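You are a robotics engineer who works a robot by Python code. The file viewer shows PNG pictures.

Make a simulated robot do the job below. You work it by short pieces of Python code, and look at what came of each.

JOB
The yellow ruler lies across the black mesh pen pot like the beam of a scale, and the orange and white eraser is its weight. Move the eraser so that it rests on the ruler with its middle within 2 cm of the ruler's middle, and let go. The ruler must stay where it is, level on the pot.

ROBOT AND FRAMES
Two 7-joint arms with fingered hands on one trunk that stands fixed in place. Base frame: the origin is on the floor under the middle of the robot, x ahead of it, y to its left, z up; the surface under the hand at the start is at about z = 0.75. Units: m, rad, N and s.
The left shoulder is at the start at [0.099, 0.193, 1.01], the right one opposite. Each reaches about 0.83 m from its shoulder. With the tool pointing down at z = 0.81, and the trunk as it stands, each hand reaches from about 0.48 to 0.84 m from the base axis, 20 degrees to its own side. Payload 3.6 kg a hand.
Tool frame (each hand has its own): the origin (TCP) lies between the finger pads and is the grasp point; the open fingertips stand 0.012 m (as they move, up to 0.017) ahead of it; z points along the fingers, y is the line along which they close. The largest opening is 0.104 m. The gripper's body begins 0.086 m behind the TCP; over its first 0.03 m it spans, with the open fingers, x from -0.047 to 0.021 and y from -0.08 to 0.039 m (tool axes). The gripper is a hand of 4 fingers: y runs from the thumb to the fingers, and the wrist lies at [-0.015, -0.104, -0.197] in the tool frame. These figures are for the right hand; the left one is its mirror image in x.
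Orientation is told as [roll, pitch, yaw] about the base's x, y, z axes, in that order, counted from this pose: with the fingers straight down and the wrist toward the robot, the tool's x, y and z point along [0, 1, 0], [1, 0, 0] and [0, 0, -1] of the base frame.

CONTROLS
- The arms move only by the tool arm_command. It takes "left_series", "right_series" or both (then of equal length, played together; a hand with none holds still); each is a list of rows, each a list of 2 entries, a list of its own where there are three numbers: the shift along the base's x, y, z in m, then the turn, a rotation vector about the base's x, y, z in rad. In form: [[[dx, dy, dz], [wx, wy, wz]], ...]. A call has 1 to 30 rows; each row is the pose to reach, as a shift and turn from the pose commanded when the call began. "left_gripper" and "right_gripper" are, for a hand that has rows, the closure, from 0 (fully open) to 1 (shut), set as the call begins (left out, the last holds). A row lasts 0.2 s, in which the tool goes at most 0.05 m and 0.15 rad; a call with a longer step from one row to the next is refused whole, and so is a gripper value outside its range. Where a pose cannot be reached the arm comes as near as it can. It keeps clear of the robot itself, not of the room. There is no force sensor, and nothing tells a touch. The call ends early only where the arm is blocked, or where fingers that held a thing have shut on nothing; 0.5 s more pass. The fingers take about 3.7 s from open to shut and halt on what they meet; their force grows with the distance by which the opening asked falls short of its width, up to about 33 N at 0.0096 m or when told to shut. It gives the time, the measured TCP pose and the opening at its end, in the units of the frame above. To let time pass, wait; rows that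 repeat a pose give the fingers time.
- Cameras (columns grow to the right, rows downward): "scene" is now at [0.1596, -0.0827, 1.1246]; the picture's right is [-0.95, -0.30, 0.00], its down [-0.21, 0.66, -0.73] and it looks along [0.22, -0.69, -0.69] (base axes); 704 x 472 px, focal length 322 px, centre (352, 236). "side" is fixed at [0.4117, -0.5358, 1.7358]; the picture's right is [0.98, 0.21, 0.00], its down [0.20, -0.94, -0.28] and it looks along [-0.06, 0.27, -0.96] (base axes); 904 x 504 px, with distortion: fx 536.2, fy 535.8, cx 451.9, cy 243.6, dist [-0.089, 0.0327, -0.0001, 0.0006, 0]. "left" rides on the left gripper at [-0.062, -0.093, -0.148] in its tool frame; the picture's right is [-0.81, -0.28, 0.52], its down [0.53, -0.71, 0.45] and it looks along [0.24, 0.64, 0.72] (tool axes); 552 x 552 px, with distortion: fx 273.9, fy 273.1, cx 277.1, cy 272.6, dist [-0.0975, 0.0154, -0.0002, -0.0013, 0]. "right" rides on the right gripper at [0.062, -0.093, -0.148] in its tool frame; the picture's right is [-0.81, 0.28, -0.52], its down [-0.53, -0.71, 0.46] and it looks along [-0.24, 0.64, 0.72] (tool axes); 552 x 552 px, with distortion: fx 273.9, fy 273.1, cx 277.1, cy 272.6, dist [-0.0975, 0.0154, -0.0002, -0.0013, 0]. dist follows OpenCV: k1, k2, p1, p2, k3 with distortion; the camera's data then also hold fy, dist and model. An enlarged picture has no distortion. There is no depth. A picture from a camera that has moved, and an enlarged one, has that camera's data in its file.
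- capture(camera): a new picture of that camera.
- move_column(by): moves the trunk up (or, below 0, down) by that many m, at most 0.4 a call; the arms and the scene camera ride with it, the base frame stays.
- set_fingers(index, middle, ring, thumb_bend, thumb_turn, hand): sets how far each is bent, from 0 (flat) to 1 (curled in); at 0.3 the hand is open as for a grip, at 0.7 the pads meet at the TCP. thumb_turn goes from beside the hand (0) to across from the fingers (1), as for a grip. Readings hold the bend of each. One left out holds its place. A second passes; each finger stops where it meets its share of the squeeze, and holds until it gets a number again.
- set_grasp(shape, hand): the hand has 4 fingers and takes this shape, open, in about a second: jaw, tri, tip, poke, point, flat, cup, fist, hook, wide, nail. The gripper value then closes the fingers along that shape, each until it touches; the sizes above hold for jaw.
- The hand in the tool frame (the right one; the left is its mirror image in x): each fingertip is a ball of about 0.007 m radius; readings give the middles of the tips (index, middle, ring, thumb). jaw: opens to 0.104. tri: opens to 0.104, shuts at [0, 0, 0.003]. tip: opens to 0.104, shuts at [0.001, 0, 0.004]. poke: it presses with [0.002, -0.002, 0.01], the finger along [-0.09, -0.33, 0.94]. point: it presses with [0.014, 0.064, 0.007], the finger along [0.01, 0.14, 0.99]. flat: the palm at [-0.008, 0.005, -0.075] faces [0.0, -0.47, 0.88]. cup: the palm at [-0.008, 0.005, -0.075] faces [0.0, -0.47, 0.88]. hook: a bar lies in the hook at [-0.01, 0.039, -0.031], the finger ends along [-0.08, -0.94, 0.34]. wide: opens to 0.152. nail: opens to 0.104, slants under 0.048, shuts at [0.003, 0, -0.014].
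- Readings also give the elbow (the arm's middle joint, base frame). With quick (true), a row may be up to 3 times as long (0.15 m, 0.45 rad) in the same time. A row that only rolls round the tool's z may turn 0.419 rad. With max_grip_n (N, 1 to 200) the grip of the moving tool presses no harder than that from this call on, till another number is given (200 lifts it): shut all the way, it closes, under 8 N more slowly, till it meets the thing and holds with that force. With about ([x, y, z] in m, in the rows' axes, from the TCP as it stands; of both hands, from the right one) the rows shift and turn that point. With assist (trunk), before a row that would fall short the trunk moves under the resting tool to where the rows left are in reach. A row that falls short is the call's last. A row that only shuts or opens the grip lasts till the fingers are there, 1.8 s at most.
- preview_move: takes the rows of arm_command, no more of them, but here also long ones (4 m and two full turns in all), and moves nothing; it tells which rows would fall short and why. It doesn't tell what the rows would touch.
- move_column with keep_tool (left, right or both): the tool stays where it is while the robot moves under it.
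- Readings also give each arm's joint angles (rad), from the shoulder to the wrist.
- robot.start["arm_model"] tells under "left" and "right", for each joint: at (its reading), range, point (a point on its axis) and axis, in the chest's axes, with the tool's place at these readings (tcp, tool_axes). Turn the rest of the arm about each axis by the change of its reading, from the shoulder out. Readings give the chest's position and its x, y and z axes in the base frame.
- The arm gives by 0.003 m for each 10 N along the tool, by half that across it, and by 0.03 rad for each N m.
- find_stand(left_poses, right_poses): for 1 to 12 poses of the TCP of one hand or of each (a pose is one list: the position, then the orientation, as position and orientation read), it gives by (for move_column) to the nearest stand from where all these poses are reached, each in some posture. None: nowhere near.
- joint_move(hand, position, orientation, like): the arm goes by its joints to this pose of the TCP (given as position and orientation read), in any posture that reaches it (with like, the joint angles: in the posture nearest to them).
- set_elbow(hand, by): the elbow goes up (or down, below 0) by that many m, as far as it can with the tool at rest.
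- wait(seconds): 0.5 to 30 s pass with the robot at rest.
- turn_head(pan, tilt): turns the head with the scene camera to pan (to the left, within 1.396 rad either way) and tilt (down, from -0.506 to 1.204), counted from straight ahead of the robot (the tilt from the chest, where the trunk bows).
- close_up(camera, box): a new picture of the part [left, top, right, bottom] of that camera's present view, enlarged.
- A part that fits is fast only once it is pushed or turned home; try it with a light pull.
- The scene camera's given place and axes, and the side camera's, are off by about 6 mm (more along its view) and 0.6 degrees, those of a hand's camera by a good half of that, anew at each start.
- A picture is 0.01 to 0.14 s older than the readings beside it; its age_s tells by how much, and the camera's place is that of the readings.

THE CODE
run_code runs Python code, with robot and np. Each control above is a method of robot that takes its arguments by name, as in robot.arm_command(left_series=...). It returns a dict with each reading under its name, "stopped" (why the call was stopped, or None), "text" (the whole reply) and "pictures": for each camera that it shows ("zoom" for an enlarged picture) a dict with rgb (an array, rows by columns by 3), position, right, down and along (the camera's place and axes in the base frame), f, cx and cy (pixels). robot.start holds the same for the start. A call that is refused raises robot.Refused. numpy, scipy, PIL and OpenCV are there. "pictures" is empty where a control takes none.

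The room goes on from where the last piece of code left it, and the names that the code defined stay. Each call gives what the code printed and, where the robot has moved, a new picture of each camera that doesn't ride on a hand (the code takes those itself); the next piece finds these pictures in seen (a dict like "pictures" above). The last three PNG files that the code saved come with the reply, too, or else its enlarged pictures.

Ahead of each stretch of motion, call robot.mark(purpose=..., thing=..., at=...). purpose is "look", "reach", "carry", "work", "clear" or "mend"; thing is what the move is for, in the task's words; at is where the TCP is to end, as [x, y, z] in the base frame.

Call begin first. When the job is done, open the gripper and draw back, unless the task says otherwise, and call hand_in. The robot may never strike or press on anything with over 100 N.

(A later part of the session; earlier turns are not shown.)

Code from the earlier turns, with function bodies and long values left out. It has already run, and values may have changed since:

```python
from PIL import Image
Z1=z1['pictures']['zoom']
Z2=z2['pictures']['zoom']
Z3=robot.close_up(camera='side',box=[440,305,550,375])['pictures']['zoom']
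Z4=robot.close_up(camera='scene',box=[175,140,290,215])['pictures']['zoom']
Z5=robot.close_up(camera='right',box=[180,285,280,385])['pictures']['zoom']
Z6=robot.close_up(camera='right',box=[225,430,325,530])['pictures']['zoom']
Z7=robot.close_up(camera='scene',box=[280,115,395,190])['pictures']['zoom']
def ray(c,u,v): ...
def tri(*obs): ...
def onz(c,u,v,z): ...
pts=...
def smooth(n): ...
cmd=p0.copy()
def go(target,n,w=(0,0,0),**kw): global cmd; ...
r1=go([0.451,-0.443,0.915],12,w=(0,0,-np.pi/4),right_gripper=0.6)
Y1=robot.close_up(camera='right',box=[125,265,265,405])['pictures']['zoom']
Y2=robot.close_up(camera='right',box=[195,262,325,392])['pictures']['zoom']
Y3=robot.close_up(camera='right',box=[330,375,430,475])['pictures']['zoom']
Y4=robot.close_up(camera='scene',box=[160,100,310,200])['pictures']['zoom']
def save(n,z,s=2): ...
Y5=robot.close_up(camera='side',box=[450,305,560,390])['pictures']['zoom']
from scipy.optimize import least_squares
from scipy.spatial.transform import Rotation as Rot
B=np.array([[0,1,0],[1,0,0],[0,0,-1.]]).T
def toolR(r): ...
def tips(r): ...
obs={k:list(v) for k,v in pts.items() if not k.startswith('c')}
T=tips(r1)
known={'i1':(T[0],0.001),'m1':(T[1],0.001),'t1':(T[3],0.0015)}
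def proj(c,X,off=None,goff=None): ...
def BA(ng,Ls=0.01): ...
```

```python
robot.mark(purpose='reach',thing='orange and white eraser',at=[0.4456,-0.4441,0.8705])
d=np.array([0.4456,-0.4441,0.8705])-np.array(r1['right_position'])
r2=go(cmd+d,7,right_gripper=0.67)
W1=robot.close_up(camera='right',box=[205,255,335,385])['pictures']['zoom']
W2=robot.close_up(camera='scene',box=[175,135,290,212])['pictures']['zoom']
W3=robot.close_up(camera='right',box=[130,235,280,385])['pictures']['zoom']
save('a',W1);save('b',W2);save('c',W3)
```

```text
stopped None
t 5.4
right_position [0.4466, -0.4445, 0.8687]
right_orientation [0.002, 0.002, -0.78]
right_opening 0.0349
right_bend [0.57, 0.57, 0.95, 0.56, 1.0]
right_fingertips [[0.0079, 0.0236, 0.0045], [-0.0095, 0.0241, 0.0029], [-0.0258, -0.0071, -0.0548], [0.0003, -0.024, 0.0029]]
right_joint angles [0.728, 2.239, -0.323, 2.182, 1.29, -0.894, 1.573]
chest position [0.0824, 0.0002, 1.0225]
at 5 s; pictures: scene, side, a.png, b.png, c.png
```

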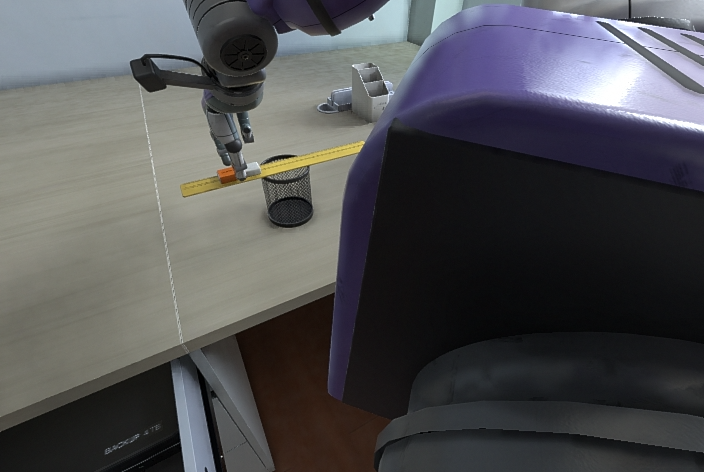

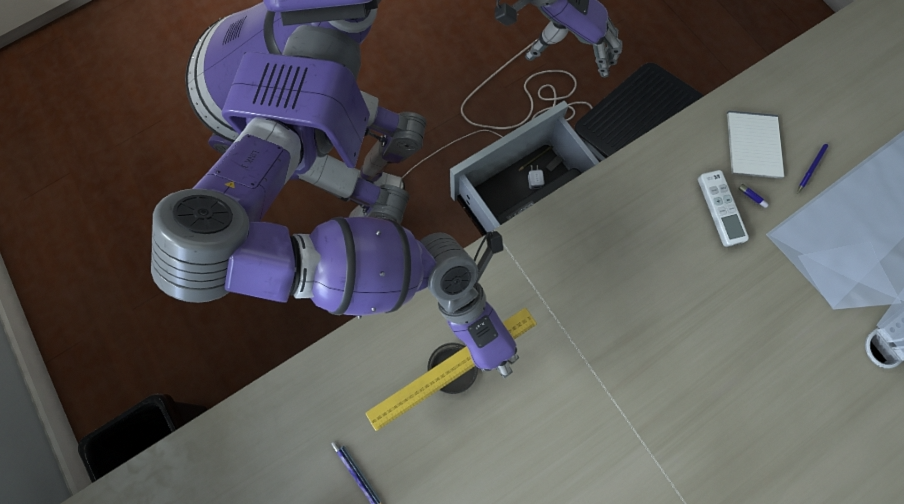

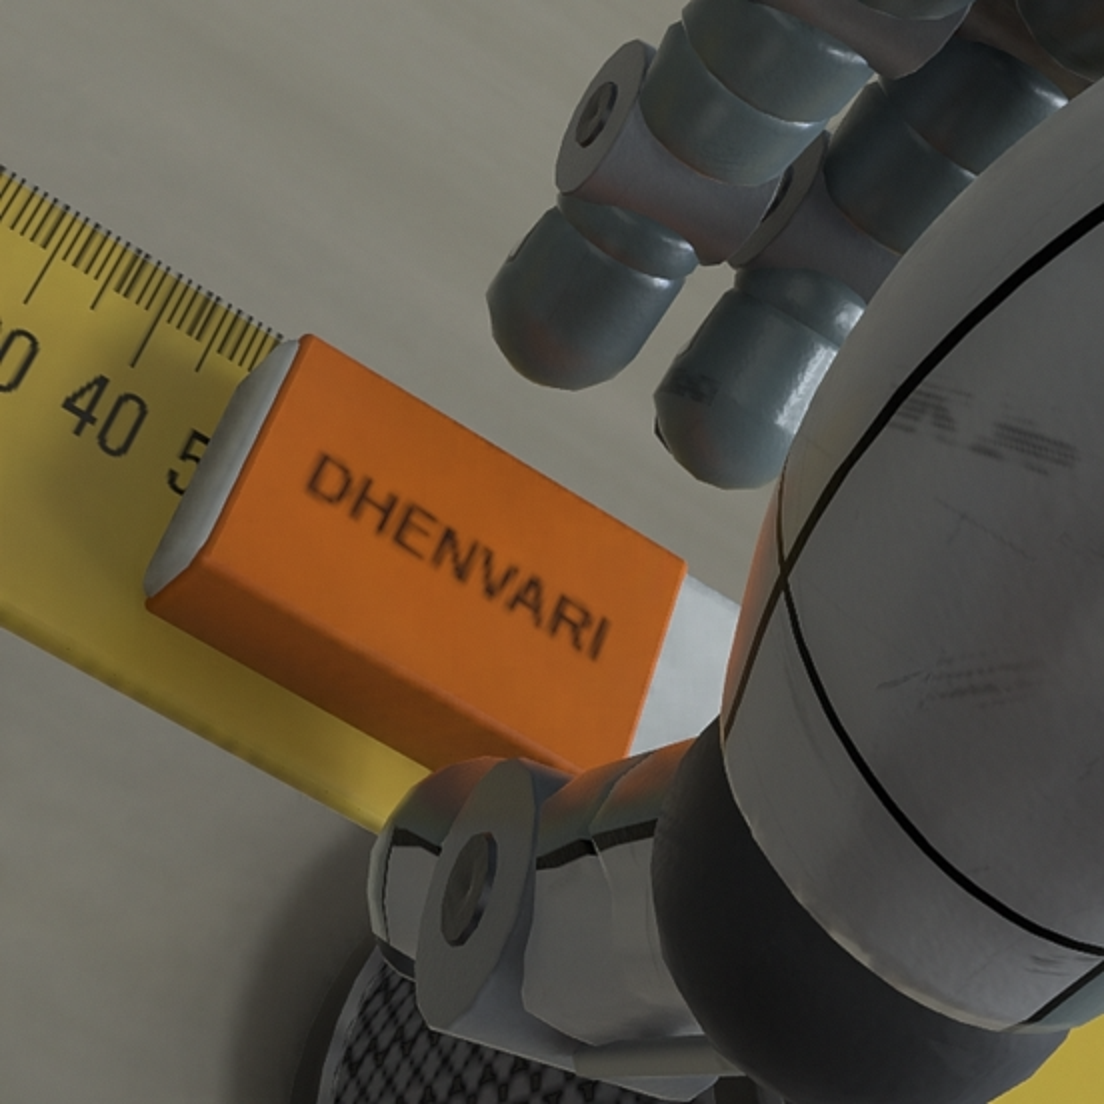

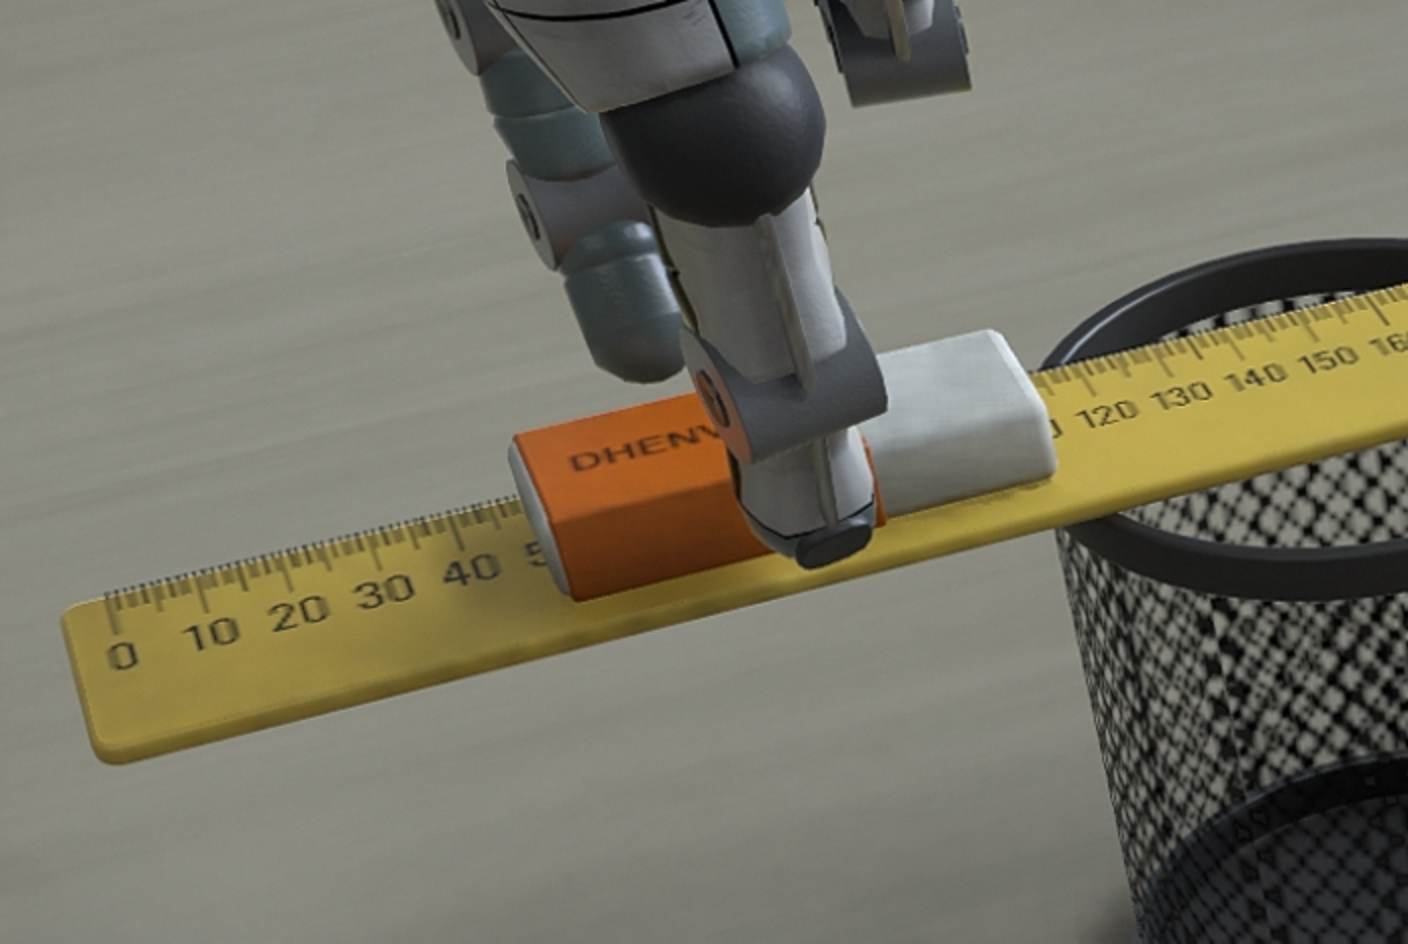

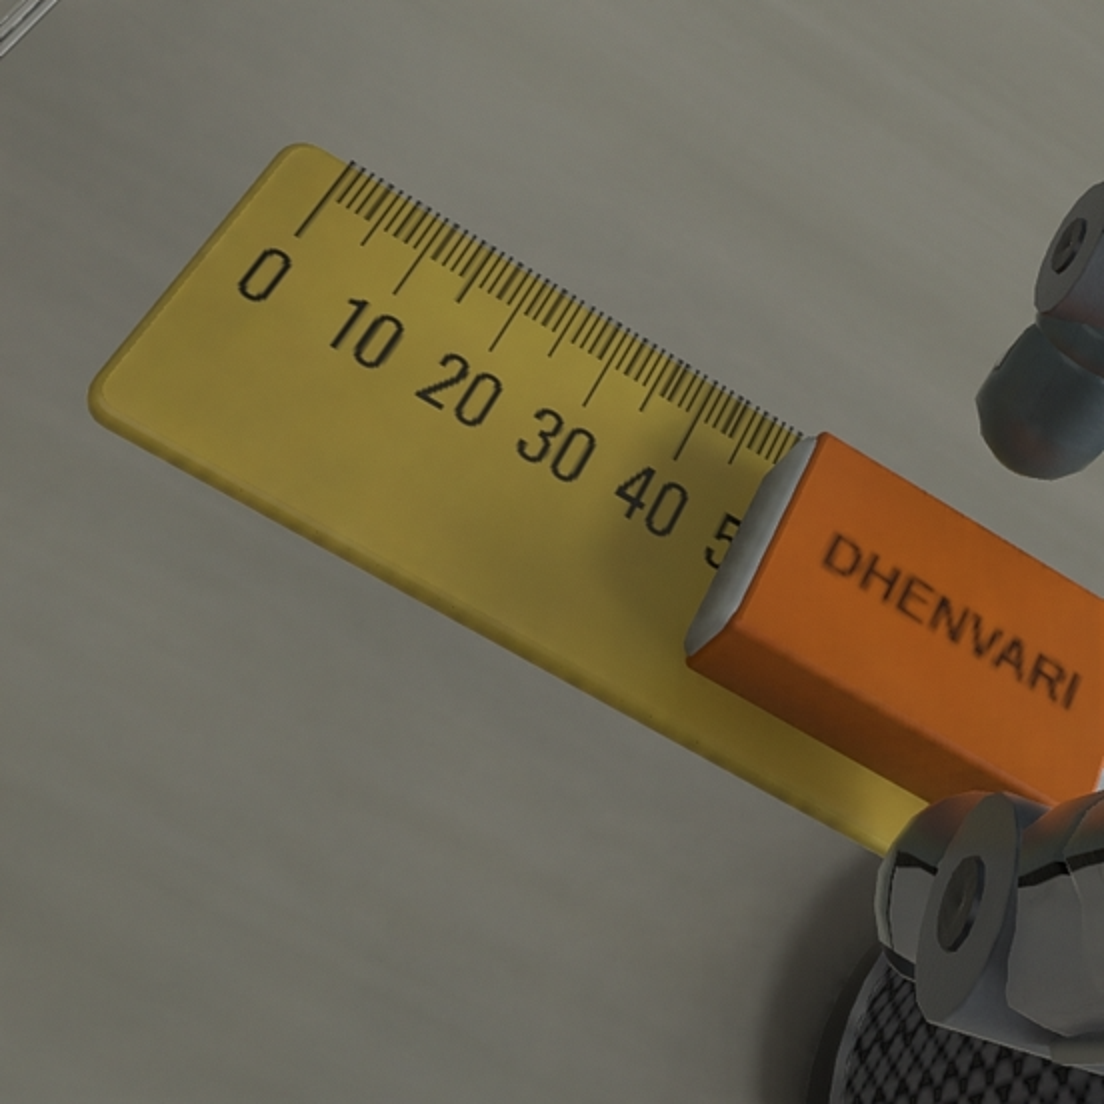

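```python
for c,n,g in ((W1,'right',3),(W3,'right',3),(W2,'scene',0)):c['name']=n;c['g']=g
def add(k,*o): obs.setdefault(k,[]).extend([(c,u/2,v/2) for c,u,v in o])
add('tick0',(W3,353,162),(W2,107,592))
add('tick0in',(W3,298,237),(W2,117,634))
add('sl_near_end',(W1,203,556),(W3,737,617),(W2,555,520))
add('sl_far_end',(W1,304,334),(W3,821,432),(W2,515,435))
add('sl_far_mid',(W1,686,562))
add('sl_bot_end',(W1,146,605),(W3,686,663),(W2,575,602))
add('sl_bot_mid',(W2,886,524))
add('i2',(W1,567,309),(W2,642,328))
add('m2',(W1,735,409))
add('t2',(W1,465,873),(W2,808,505))
# sharp features on the fingers: screws
add('iscrew2',(W1,596,113),(W2,526,217))
add('tscrew2',(W1,465,888),(W2,709,402))
add('iscrew1',(Y2,693,25),(Y4,447,202))
add('tscrew1',(Y2,533,869),(Y4,594,340))
T2=tips(r2);print(T2)
known={'i1':(T[0],0.0012),'m1':(T[1],0.0012),'t1':(T[3],0.002),'i2':(T2[0],0.0012),'m2':(T2[1],0.0012),'t2':(T2[3],0.002)}
def BA(ng,Ls=0.01):
    names=list(obs);cams=['side','scene','right']
    x0=np.concatenate([np.zeros(18+6*ng)]+[known[k][0] if k in known else tri(*obs[k])[0] for k in names])
    def un(x):
        return dict(zip(cams,x[:18].reshape(3,6))),x[18:18+6*ng].reshape(ng,6),dict(zip(names,x[18+6*ng:].reshape(-1,3)))
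    def res(x):
        O,G,X=un(x);e=[]
        for k in names:
            for c,u,v in obs[k]:e+=list((proj(c,X[k],O[c['name']],G[c['g']-1] if c['g'] else None)-[u,v])/(4 if k in('t1','t2') else 1.0))
        for n in cams:
            s=0.6 if n=='right' else 1
            e+=list(O[n]/(s*np.array([.004,.004,.007,.007,.007,.007])))
        for g in G:e+=list(g/np.array([.0009]*3+[.0015]*3))
        for k,(p,s) in known.items():e+=list((X[k]-p)/s)
        e.append((X['tick0'][2]-X['tick300'][2])/0.0005)
        e.append((X['sl_near_end'][2]-X['sl_far_end'][2])/0.0005)
        e.append((np.linalg.norm(X['tick0']-X['tick300'])-0.3)/Ls)
        return np.array(e)
    s=least_squares(res,x0,x_scale=0.001);O,G,X=un(s.x)
    sd=un(np.sqrt(np.diag(np.linalg.inv(s.jac.T@s.jac))))[2]
    print('cost',2*s.cost,len(s.fun)-len(x0));print(O,G)
    a=X['tick300']-X['tick0'];a[2]=0;a/=np.linalg.norm(a);b=np.array([-a[1],a[0],0]);F=np.array([a,b,[0,0,1]])
    for k in names:print(k,X[k],'ruler frame mm',np.round(F@(X[k]-X['tick0'])*1000,1),np.round((X[k]-known[k][0])*1000,1) if k in known else '')
    print('len',np.linalg.norm(X['tick0']-X['tick300']),a)
    return O,G,X,F
O,G,X,F=BA(3,0.001);print(cmd)
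```

```text
[[ 0.4689 -0.4555  0.8642]
 [ 0.4571 -0.4682  0.8657]
 [ 0.4234 -0.458   0.9235]
 [ 0.4297 -0.4274  0.8658]]
cost 93.31281085582523 115
{'side': array([-0.0016, -0.0006, -0.0021,  0.0016,  0.0073, -0.0045]), 'scene': array([ 0.0017, -0.0032,  0.0024, -0.0072, -0.015 ,  0.0053]), 'right': array([ 0.0022,  0.0013,  0.0039, -0.0048,  0.0023, -0.0024])} [[-0.0003  0.0002  0.0005 -0.0004  0.0005 -0.0003]
 [ 0.0006  0.0004  0.0006  0.0002  0.0003  0.0006]
 [-0.     -0.0004 -0.0009 -0.0004 -0.0005 -0.0006]]
tick0 [ 0.513  -0.4002  0.8519] ruler frame mm [0. 0. 0.] 
tick300 [ 0.3008 -0.6134  0.8519] ruler frame mm [300.8  -0.    0. ] 
sl_near_end [ 0.458  -0.416   0.8633] ruler frame mm [ 50.  -27.8  11.4] 
sl_far_end [ 0.4735 -0.4314  0.8632] ruler frame mm [50.  -6.  11.3] 
sl_near_mid [ 0.4316 -0.4428  0.8629] ruler frame mm [ 87.6 -27.6  10.9] 
sl_far_mid [ 0.4469 -0.4581  0.8635] ruler frame mm [87.7 -6.  11.6] 
tick0in [ 0.5059 -0.3932  0.8521] ruler frame mm [  0.  -10.    0.2] 
tick300in [ 0.2945 -0.6054  0.853 ] ruler frame mm [299.6 -10.1   1.1] 
sl_bot_end [ 0.458  -0.416   0.8523] ruler frame mm [ 49.9 -27.8   0.3] 
sl_bot_mid [ 0.4314 -0.4427  0.8523] ruler frame mm [ 87.7 -27.8   0.4] 
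i1 [ 0.4746 -0.4579  0.9127] ruler frame mm [68.  13.6 60.8] [-1.  -0.2 -0.6]
m1 [ 0.4623 -0.4699  0.914 ] ruler frame mm [85.1 13.2 62.1] [-0.6 -0.2  0. ]
t1 [ 0.4287 -0.4236  0.9118] ruler frame mm [ 76.  -43.3  59.8] [ 0.2  0.6 -2.4]
i2 [ 0.4702 -0.455   0.8657] ruler frame mm [69.   8.3 13.8] [1.3 0.5 1.6]
m2 [ 0.4579 -0.468   0.8658] ruler frame mm [86.9  8.8 13.8] [0.9 0.2 0. ]
t2 [ 0.4298 -0.4268  0.865 ] ruler frame mm [ 77.5 -40.2  13.1] [ 0.1  0.6 -0.8]
iscrew2 [ 0.4818 -0.4543  0.88  ] ruler frame mm [60.3 16.1 28.1] 
tscrew2 [ 0.4281 -0.4129  0.8875] ruler frame mm [ 68.9 -51.2  35.6] 
iscrew1 [ 0.4857 -0.4566  0.9275] ruler frame mm [59.2 20.5 75.6] 
tscrew1 [ 0.428  -0.4109  0.935 ] ruler frame mm [ 67.5 -52.7  83.1] 
len 0.3008324234585145 [-0.7053 -0.7089  0.    ]
[ 0.4471 -0.4432  0.8686]
at 5 s; pictures: none, as the robot has not moved
```

```python
g=cmd+np.array([0,0,-0.004])-0.0009*F[1]
robot.mark(purpose='reach',thing='orange and white eraser',at=[float(a) for a in g])
r3=go(g,2)
r4=go(g,1,right_gripper=1.0,max_grip_n=5)
V1=robot.close_up(camera='right',box=[205,255,335,385])['pictures']['zoom']
V2=robot.close_up(camera='scene',box=[175,135,290,212])['pictures']['zoom']
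save('a',V1);save('b',V2)
```

```text
stopped None
t 6.1
right_position [0.4445, -0.4426, 0.8642]
right_orientation [0.002, 0.002, -0.78]
right_opening 0.0349
right_bend [0.57, 0.57, 0.95, 0.56, 1.0]
right_fingertips [[0.0079, 0.0236, 0.0045], [-0.0095, 0.0241, 0.0029], [-0.0258, -0.0071, -0.0548], [0.0003, -0.024, 0.0029]]
right_joint angles [0.731, 2.234, -0.332, 2.196, 1.271, -0.895, 1.59]
chest position [0.0823, 0.0002, 1.0225]
stopped None
t 7.6
right_position [0.4448, -0.4423, 0.8641]
right_orientation [0.002, 0.002, -0.78]
right_opening 0.0184
right_bend [0.64, 0.63, 0.97, 0.62, 1.0]
right_fingertips [[0.0091, 0.0142, 0.0041], [-0.0088, 0.0154, 0.0043], [-0.0248, -0.0069, -0.0596], [-0.0001, -0.0177, 0.0028]]
right_joint angles [0.73, 2.234, -0.33, 2.196, 1.271, -0.895, 1.592]
chest position [0.0824, 0.0002, 1.0225]
at 8 s; pictures: scene, side, a.png, b.png
```

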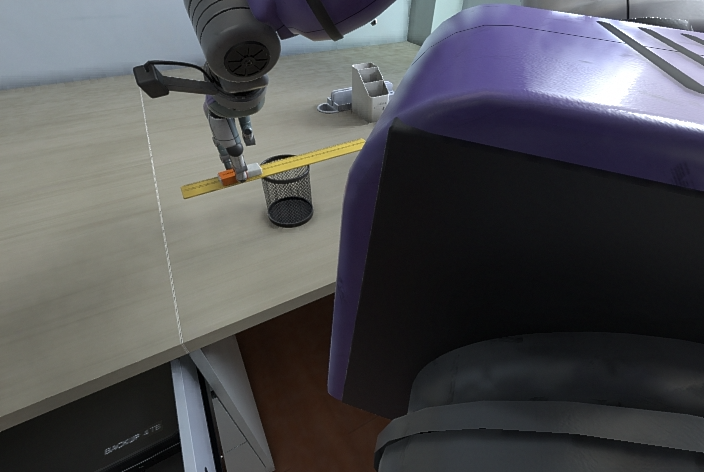

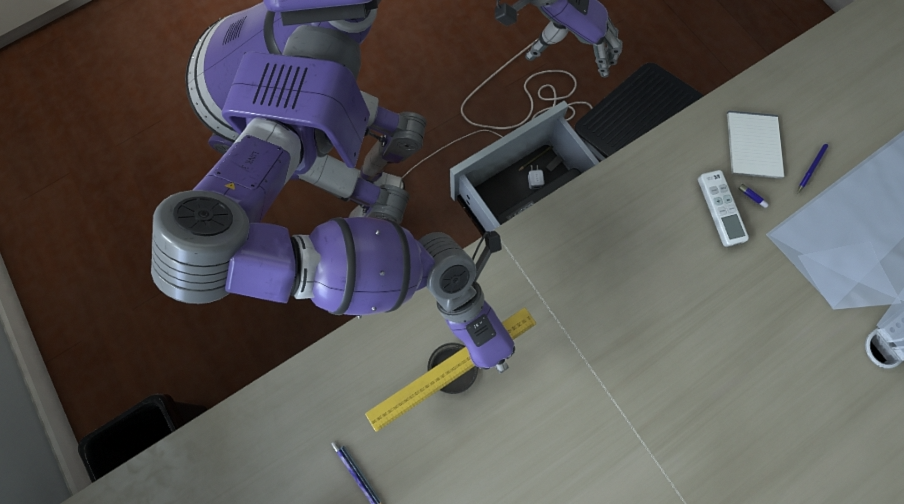

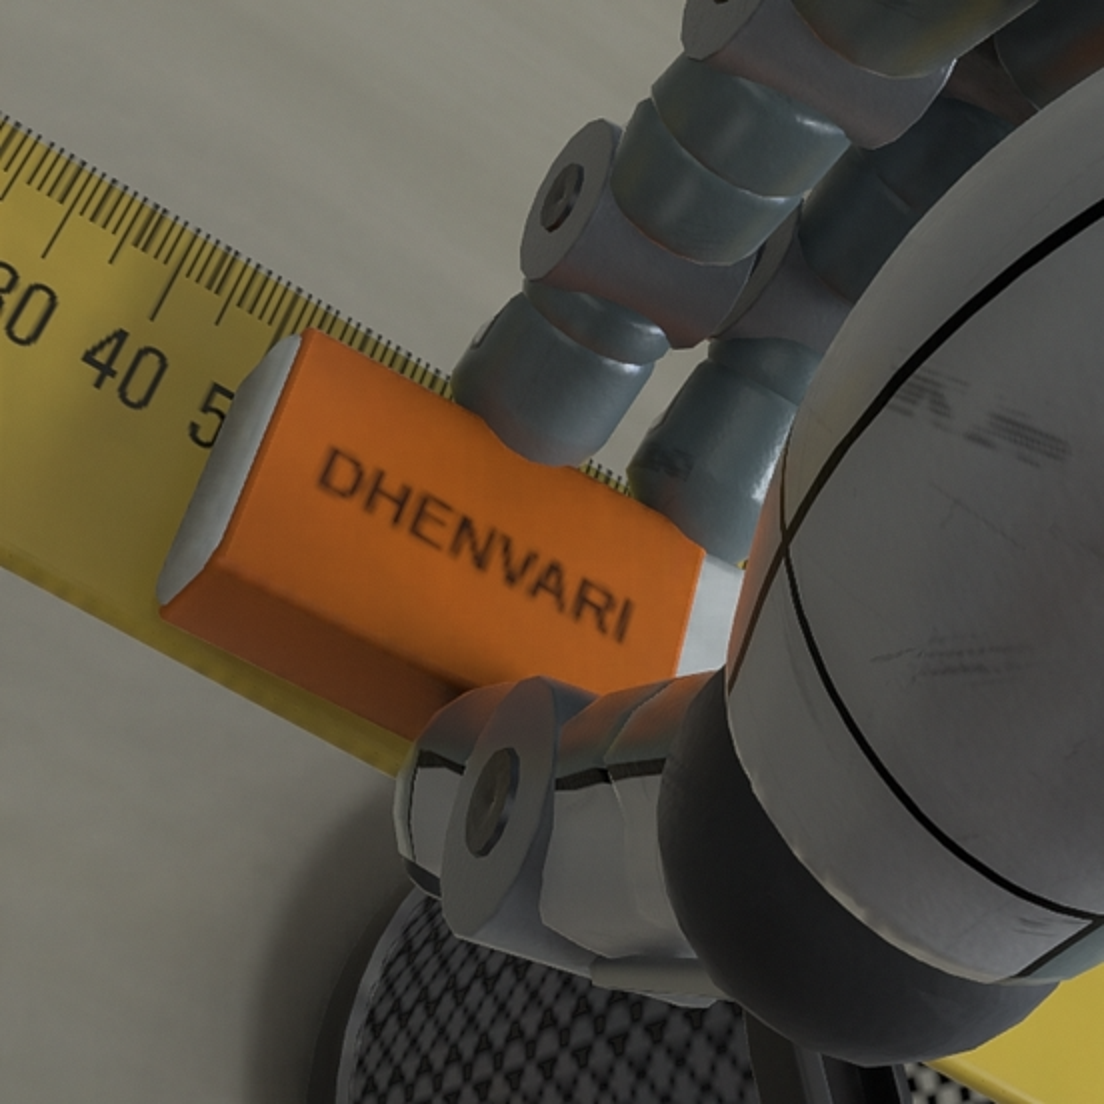

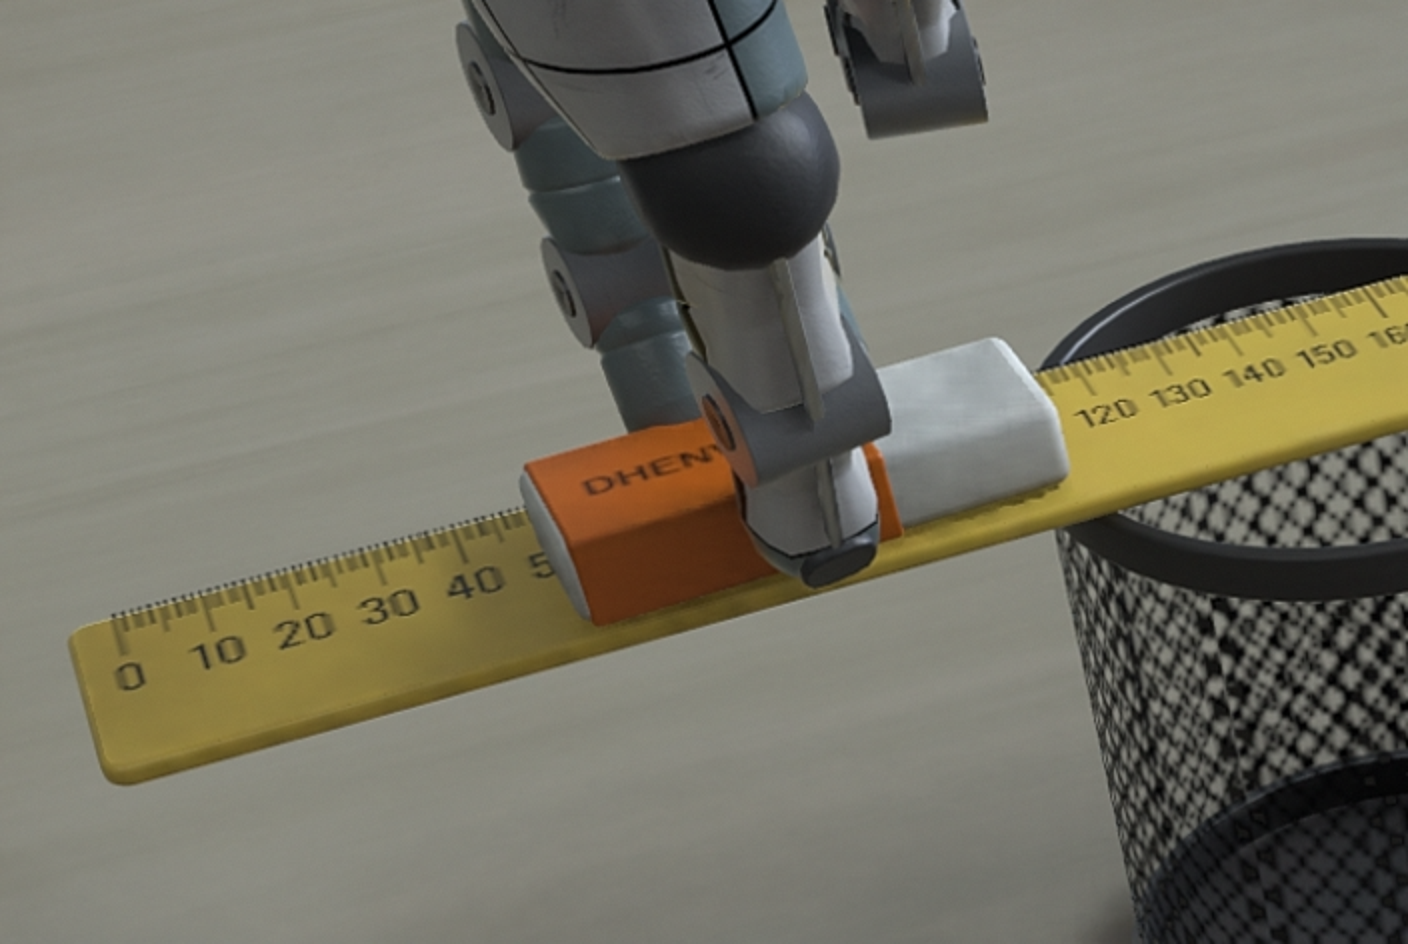

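```python
robot.mark(purpose='carry',thing='orange and white eraser',at=[0.3955,-0.4953,0.865])
r5=go(g+np.array([0,0,0.012]),6)
U1=robot.close_up(camera='right',box=[205,255,335,385])['pictures']['zoom']
U2=robot.close_up(camera='scene',box=[175,135,290,212])['pictures']['zoom']
U3=robot.close_up(camera='side',box=[350,290,550,440])['pictures']['zoom']
save('a',U1);save('b',U2);save('c',U3,1)
```

```text
stopped None
t 9.0
right_position [0.4457, -0.4433, 0.8776]
right_orientation [0.002, 0.002, -0.78]
right_opening 0.0183
right_bend [0.64, 0.64, 1.0, 0.62, 1.0]
right_fingertips [[0.0091, 0.0142, 0.0041], [-0.0088, 0.0154, 0.0043], [-0.0244, -0.0048, -0.0644], [-0.0001, -0.0177, 0.0028]]
right_joint angles [0.75, 2.251, -0.323, 2.187, 1.318, -0.899, 1.553]
chest position [0.0824, 0.0002, 1.0225]
at 9 s; pictures: scene, side, a.png, b.png, c.png
```

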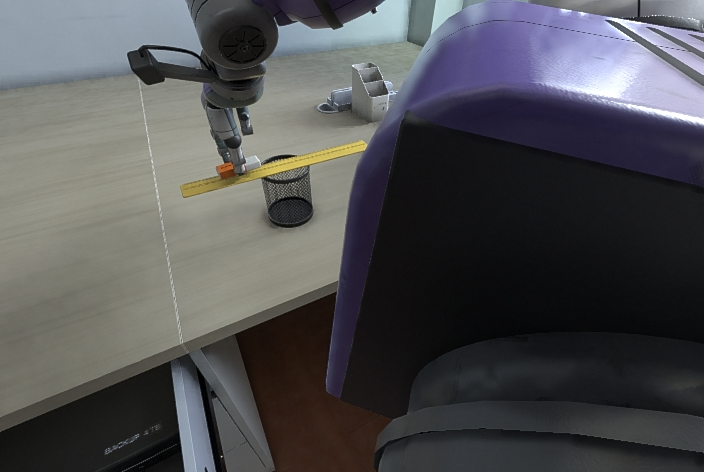

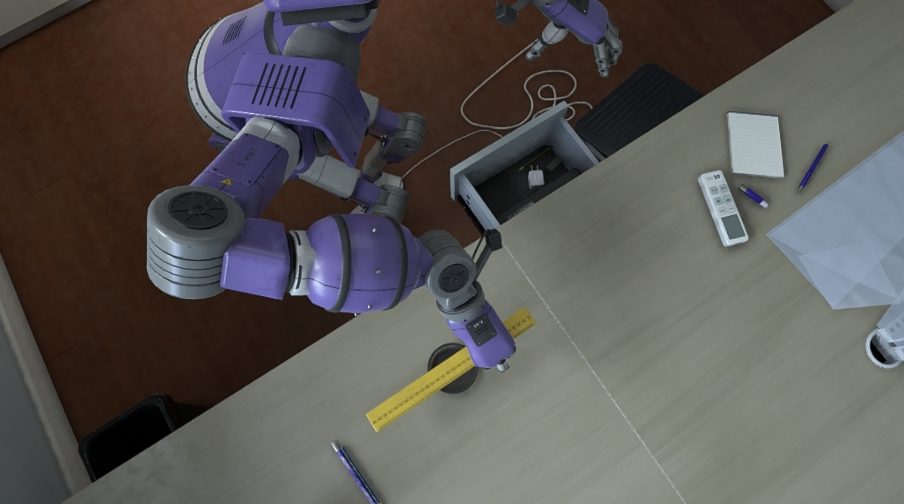

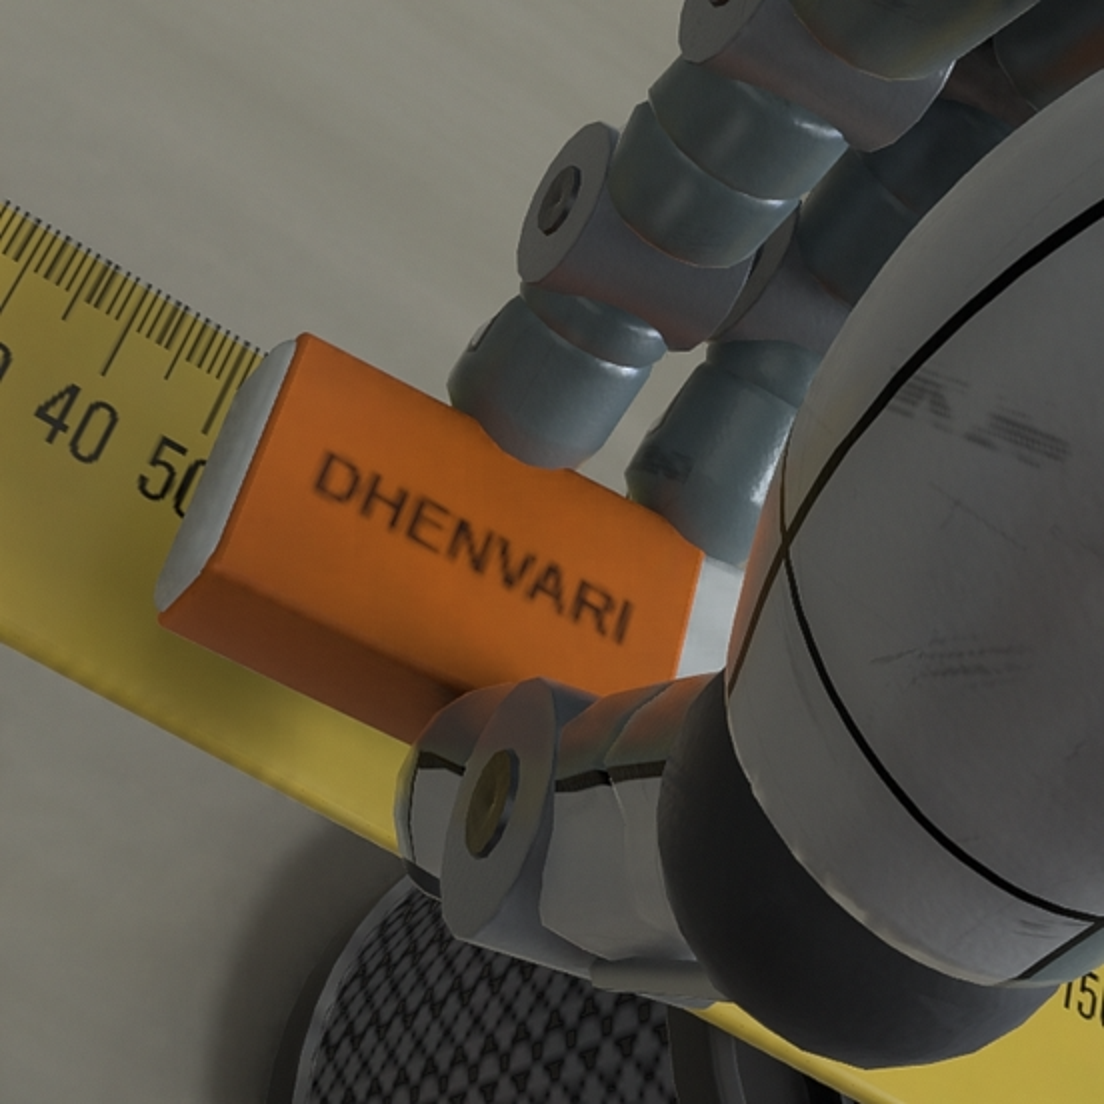

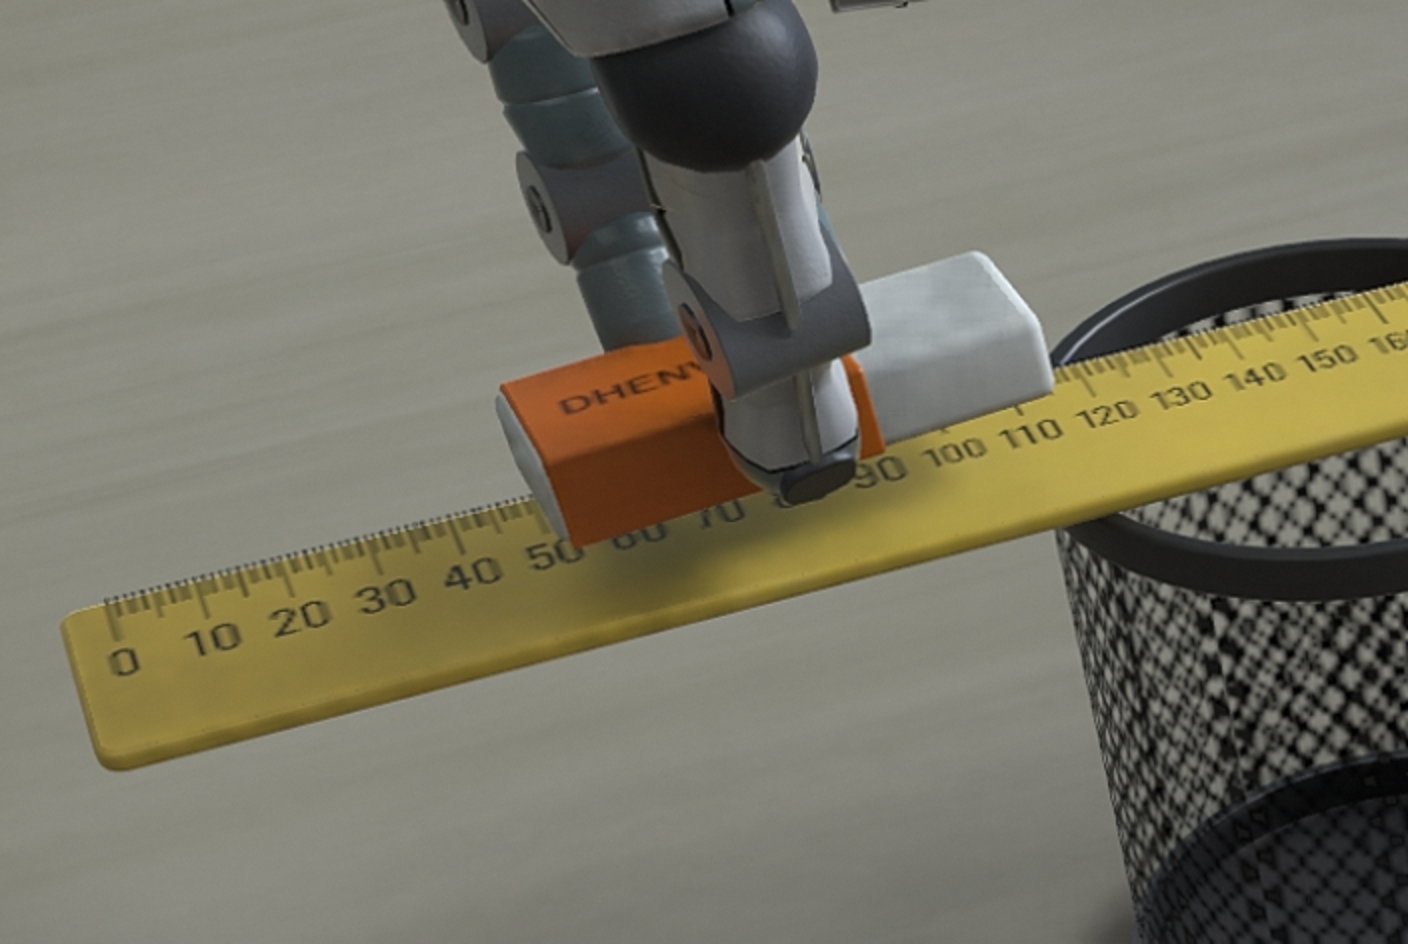

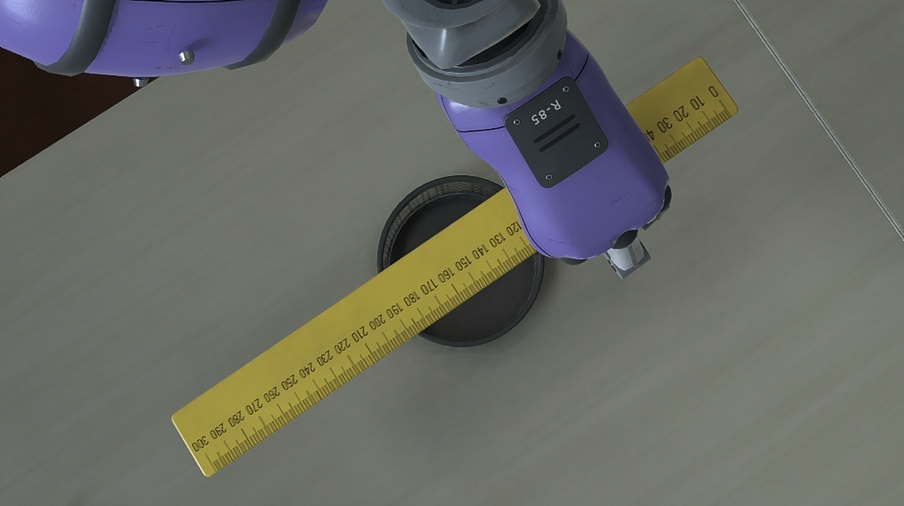

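```python
for c,n in ((U1,'right'),(U2,'scene'),(V1,'right'),(V2,'scene'),(U3,'side')):c['name']=n
def tri2(*o,s=2):
    f=lambda x:np.concatenate([proj(c,x,O[c['name']])-[u/s,v/s] for c,u,v in o])
    r=least_squares(f,[0.44,-0.44,0.86],x_scale=0.001)
    return np.round(F@(r.x-X['tick0'])*1000,1),np.round(r.fun,1)
print('ref tick40in',tri2((U1,105,375),(U2,464,553)))
print('near_end',tri2((U1,214,565),(U2,542,465)))
print('far_end',tri2((U1,303,332),(U2,501,383)))
print('bot_end',tri2((U1,160,620),(U2,573,546)))
print('before: ref',tri2((W1,134,366),(W2,464,550)))
print(tri2((W1,203,556),(W2,555,520)),tri2((W1,304,334),(W2,515,435)),tri2((W1,146,605),(W2,575,602)))
def onlat(c,u,v,lat):
    f=lambda q:proj(c,X['tick0']+F.T@np.array([q[0],lat,q[1]])/1000,O[c['name']])-[u/2,v/2]
    return np.round(least_squares(f,[80,10]).x,1)
for lat in(-28,-30,-32):print(lat,onlat(U2,573,546,lat),onlat(U2,885,456,lat),onlat(U2,1050,394,lat),onlat(V2,595,625,lat),onlat(V2,903,534,lat))
```

```text
ref tick40in (array([40.7, -9.5, -0.3]), array([-1.7, -0.8,  2.4, -1.3]))
near_end (array([ 51.6, -31.2,  21.5]), array([-2.3, -0.8,  3.2, -2.1]))
far_end (array([50.5, -9.5, 20.7]), array([-0.8, -0.3,  1. , -0.7]))
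bot_end (array([ 52. , -31.6,  10.3]), array([-1.8, -0.7,  2.5, -1.6]))
before: ref (array([ 40.4, -10.7,   0.7]), array([-1. , -0.4,  1.3, -0.8]))
(array([ 50.2, -28.2,  11.9]), array([ 0.3,  0.1, -0.5,  0.3])) (array([49.8, -7.1, 12.1]), array([ 0.2,  0.1, -0.3,  0.2])) (array([ 50. , -28.4,   0.7]), array([-0.7, -0.2,  0.9, -0.6]))
-28 [51.6  7.9] [89.5  9.7] [110.8  12.7] [51.2 -3.4] [89.4 -1.5]
-30 [51.5  9.1] [89.3 10.9] [110.4  13.9] [51.1 -2.1] [89.1 -0.3]
-32 [51.4 10.3] [89.  12.1] [110.  15.] [51.  -0.9] [88.8  1. ]
at 9 s; pictures: none, as the robot has not moved
```

```python
a,b=F[0],F[1]
dxy=0.0698*a+0.0028*b
S=list(smooth(7))+[1,1,1,1]
Zs=[0.002,0.004,0.005,0.005,0.004,0.002,-0.001,-0.0045,-0.0072,-0.009,-0.0102]
rows=[[[float(v) for v in dxy*s+np.array([0,0,z])],[float(v) for v in 0.042*b*s]] for s,z in zip(S,Zs)]
pv=robot.preview_move(right_series=rows);print(pv['text'])
if pv['text'].startswith('every row is in reach'):
    robot.mark(purpose='carry',thing='orange and white eraser',at=[float(v) for v in cmd+np.array(rows[-1][0])])
    r6=robot.arm_command(right_series=rows);cmd=cmd+np.array(rows[-1][0])
    print(cmd,[ (k,r6[k]) for k in r6 if k.startswith('right') or k in('stopped','chest position')])
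    Q1=robot.close_up(camera='right',box=[205,255,335,385])['pictures']['zoom']
    Q2=robot.close_up(camera='scene',box=[225,122,340,199])['pictures']['zoom']
    save('a',Q1);save('b',Q2)
```

```text
every row is in reach
right fingertips at the last pose, as now bent (base frame): [[0.415, -0.498, 0.863], [0.403, -0.512, 0.862], [0.375, -0.511, 0.93], [0.385, -0.482, 0.864]]
[ 0.3992 -0.494   0.8664] [('stopped', None), ('right_position', [0.3972, -0.4947, 0.8669]), ('right_orientation', [0.038, 0.0, -0.784]), ('right_opening', 0.0182), ('right_shape', 'tri'), ('right_bend', [0.64, 0.64, 1.0, 0.62, 1.0]), ('right_fingertips', [[0.0091, 0.0142, 0.0041], [-0.0088, 0.0154, 0.0043], [-0.0244, -0.0048, -0.0644], [-0.0001, -0.0177, 0.0028]]), ('right_joint angles', [1.028, 2.285, -0.705, 2.196, 1.295, -0.73, 1.398]), ('right_elbow', [0.0501, -0.4418, 1.1947]), ("right joints allow a turn about the tool's z of", [2.793, -0.349]), ('chest position', [0.0825, 0.0002, 1.0225])]
at 12 s; pictures: scene, side, a.png, b.png
```

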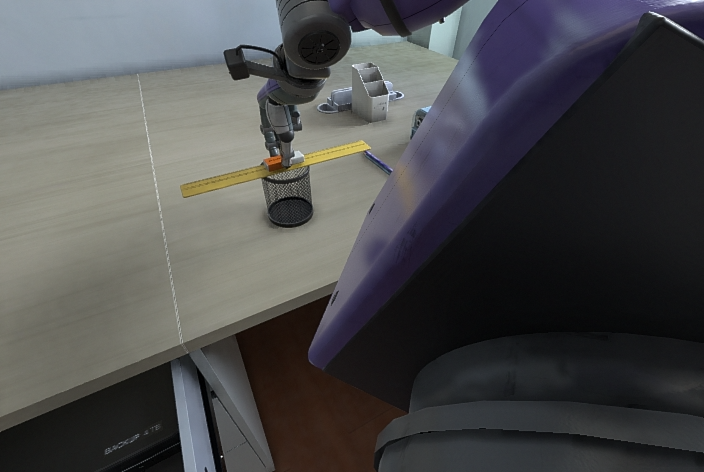

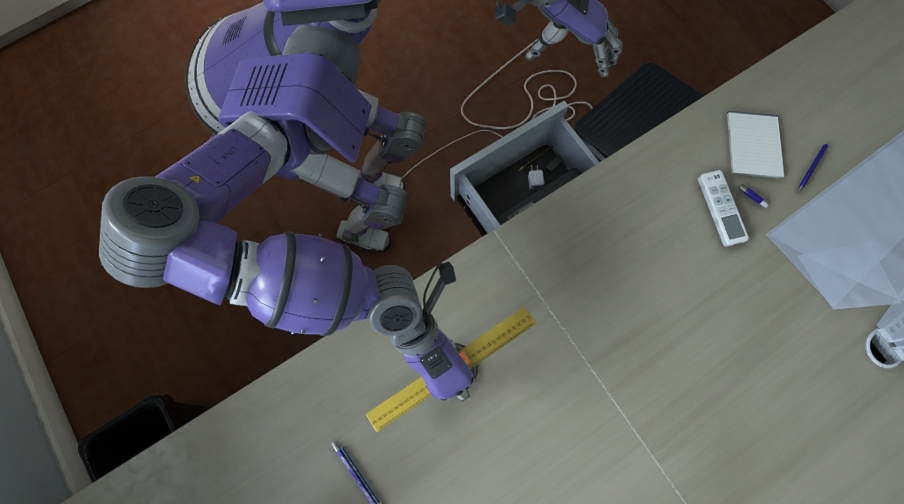

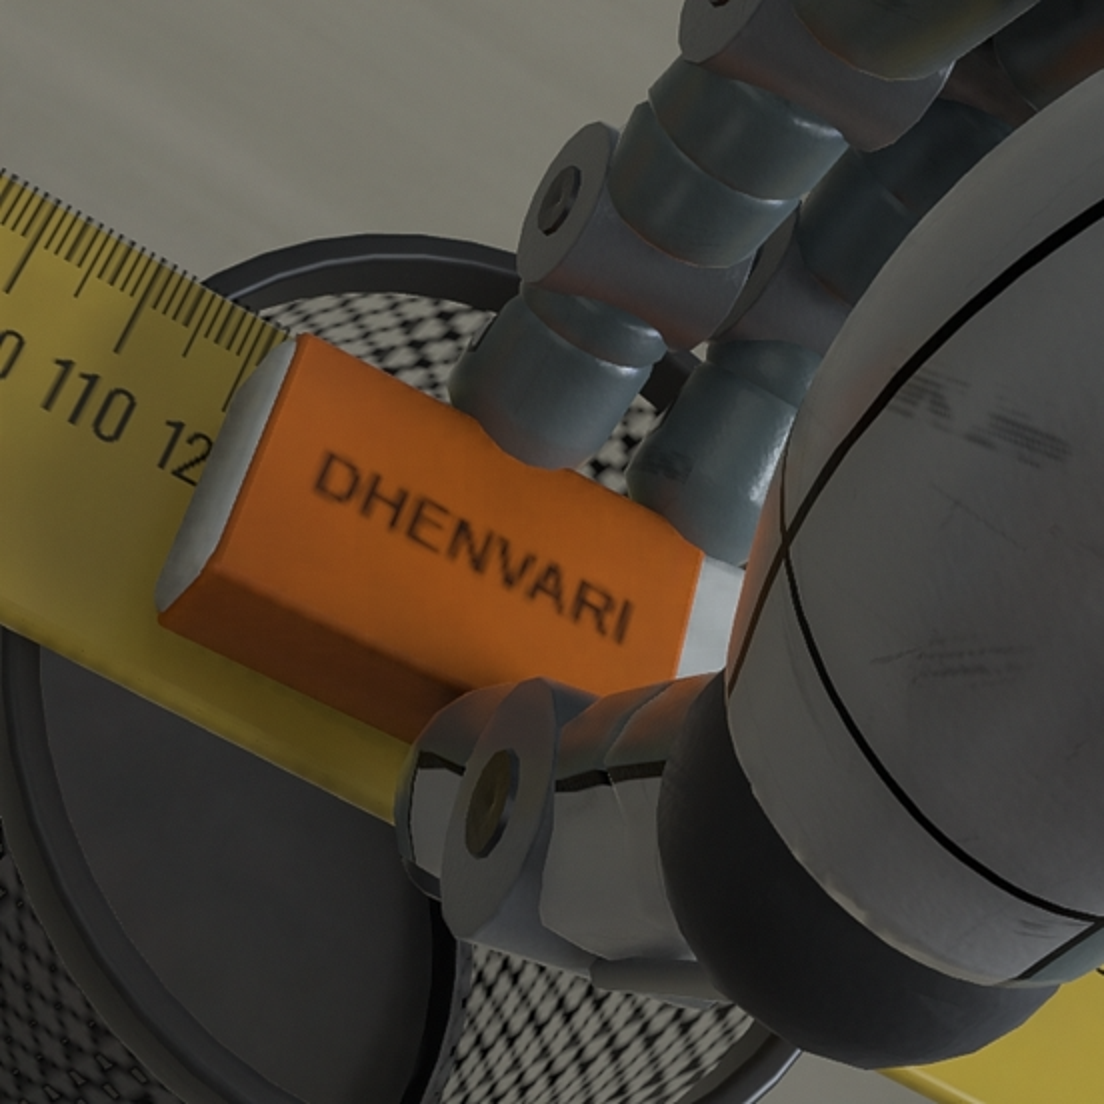

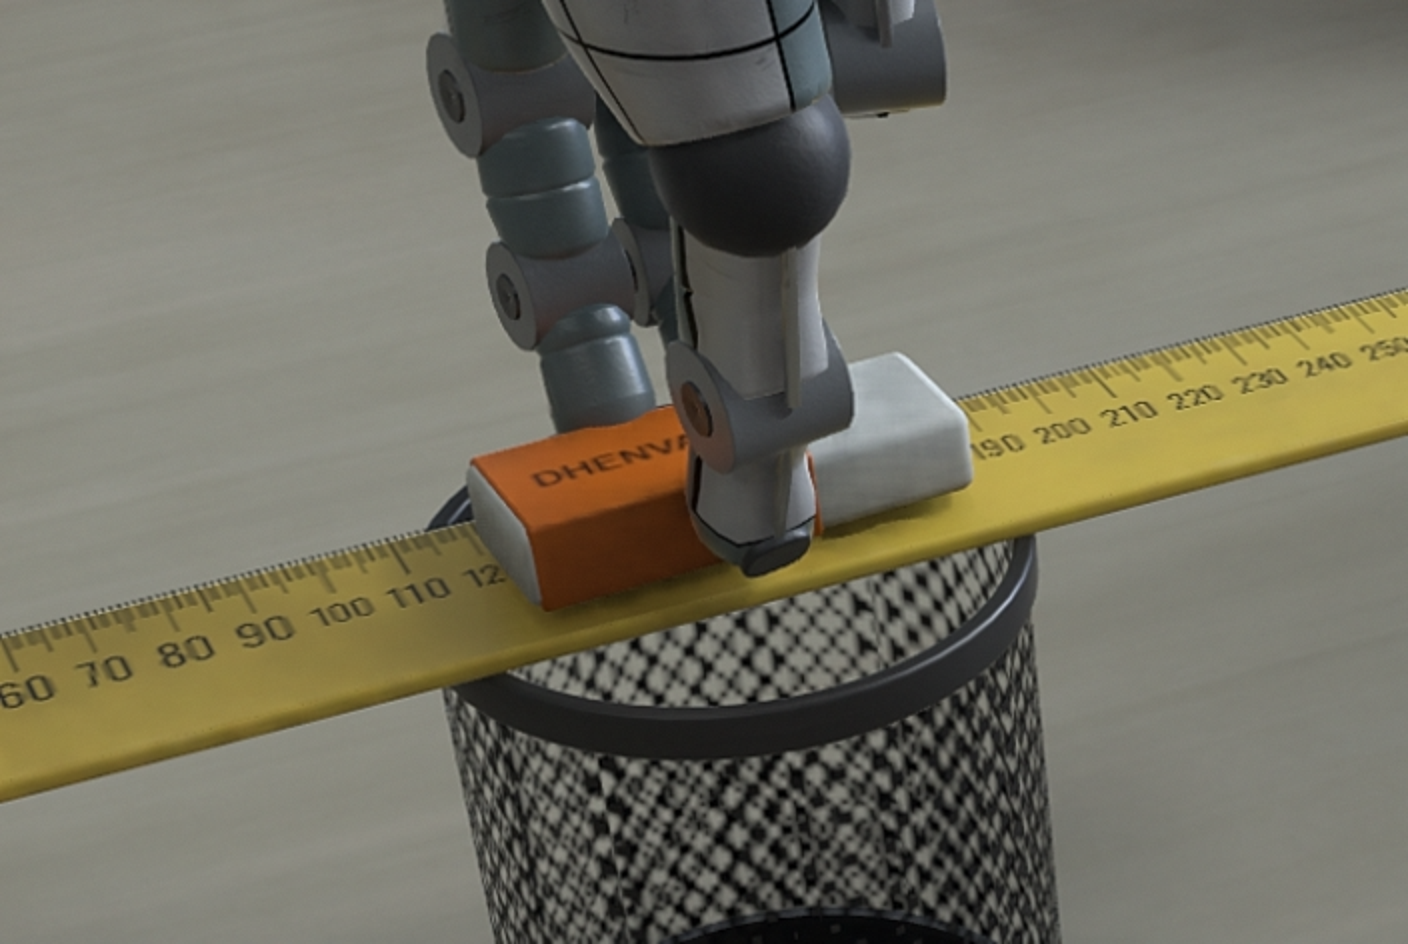

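```python
Q1['name']='right';Q2['name']='scene'
print('ref 100',tri2((Q1,8,292),(Q2,335,591)))
print('ref 110',tri2((Q1,118,352),(Q2,411,572)))
print('near_end',tri2((Q1,214,565),(Q2,527,526)))
print('far_end',tri2((Q1,303,332),(Q2,471,461)))
print('bot_end',tri2((Q1,160,620),(Q2,546,611)))
for lat in(-27,-28,-29):print(lat,onlat(Q2,546,611,lat),onlat(Q2,822,531,lat),onlat(Q2,968,485,lat))
print('resting before',onlat(W2,575,602,-27.8),onlat(W2,886,524,-27.8),onlat(W2,1053,474,-27.8))
```

```text
ref 100 (array([100.3, -10.6,   0.6]), array([-0.2, -0.2,  0.5, -0.1]))
ref 110 (array([110.2, -10.5,   0.7]), array([-0.2, -0.2,  0.4, -0.1]))
near_end (array([122.1, -30.3,  14.8]), array([-0.6, -0.4,  1.3, -0.4]))
far_end (array([121.1,  -8. ,  12.7]), array([-0.3, -0.2,  0.6, -0.2]))
bot_end (array([122.4, -29.9,   2.2]), array([-0.3, -0.2,  0.6, -0.2]))
-27 [122.9   0.4] [160.3   2.1] [180.9   3.5]
-28 [122.6   1.1] [160.    2.7] [180.5   4.1]
-29 [122.4   1.7] [159.7   3.3] [180.2   4.7]
resting before [49.8  0.2] [87.6  0.3] [109.    1.5]
at 12 s; pictures: none, as the robot has not moved
```

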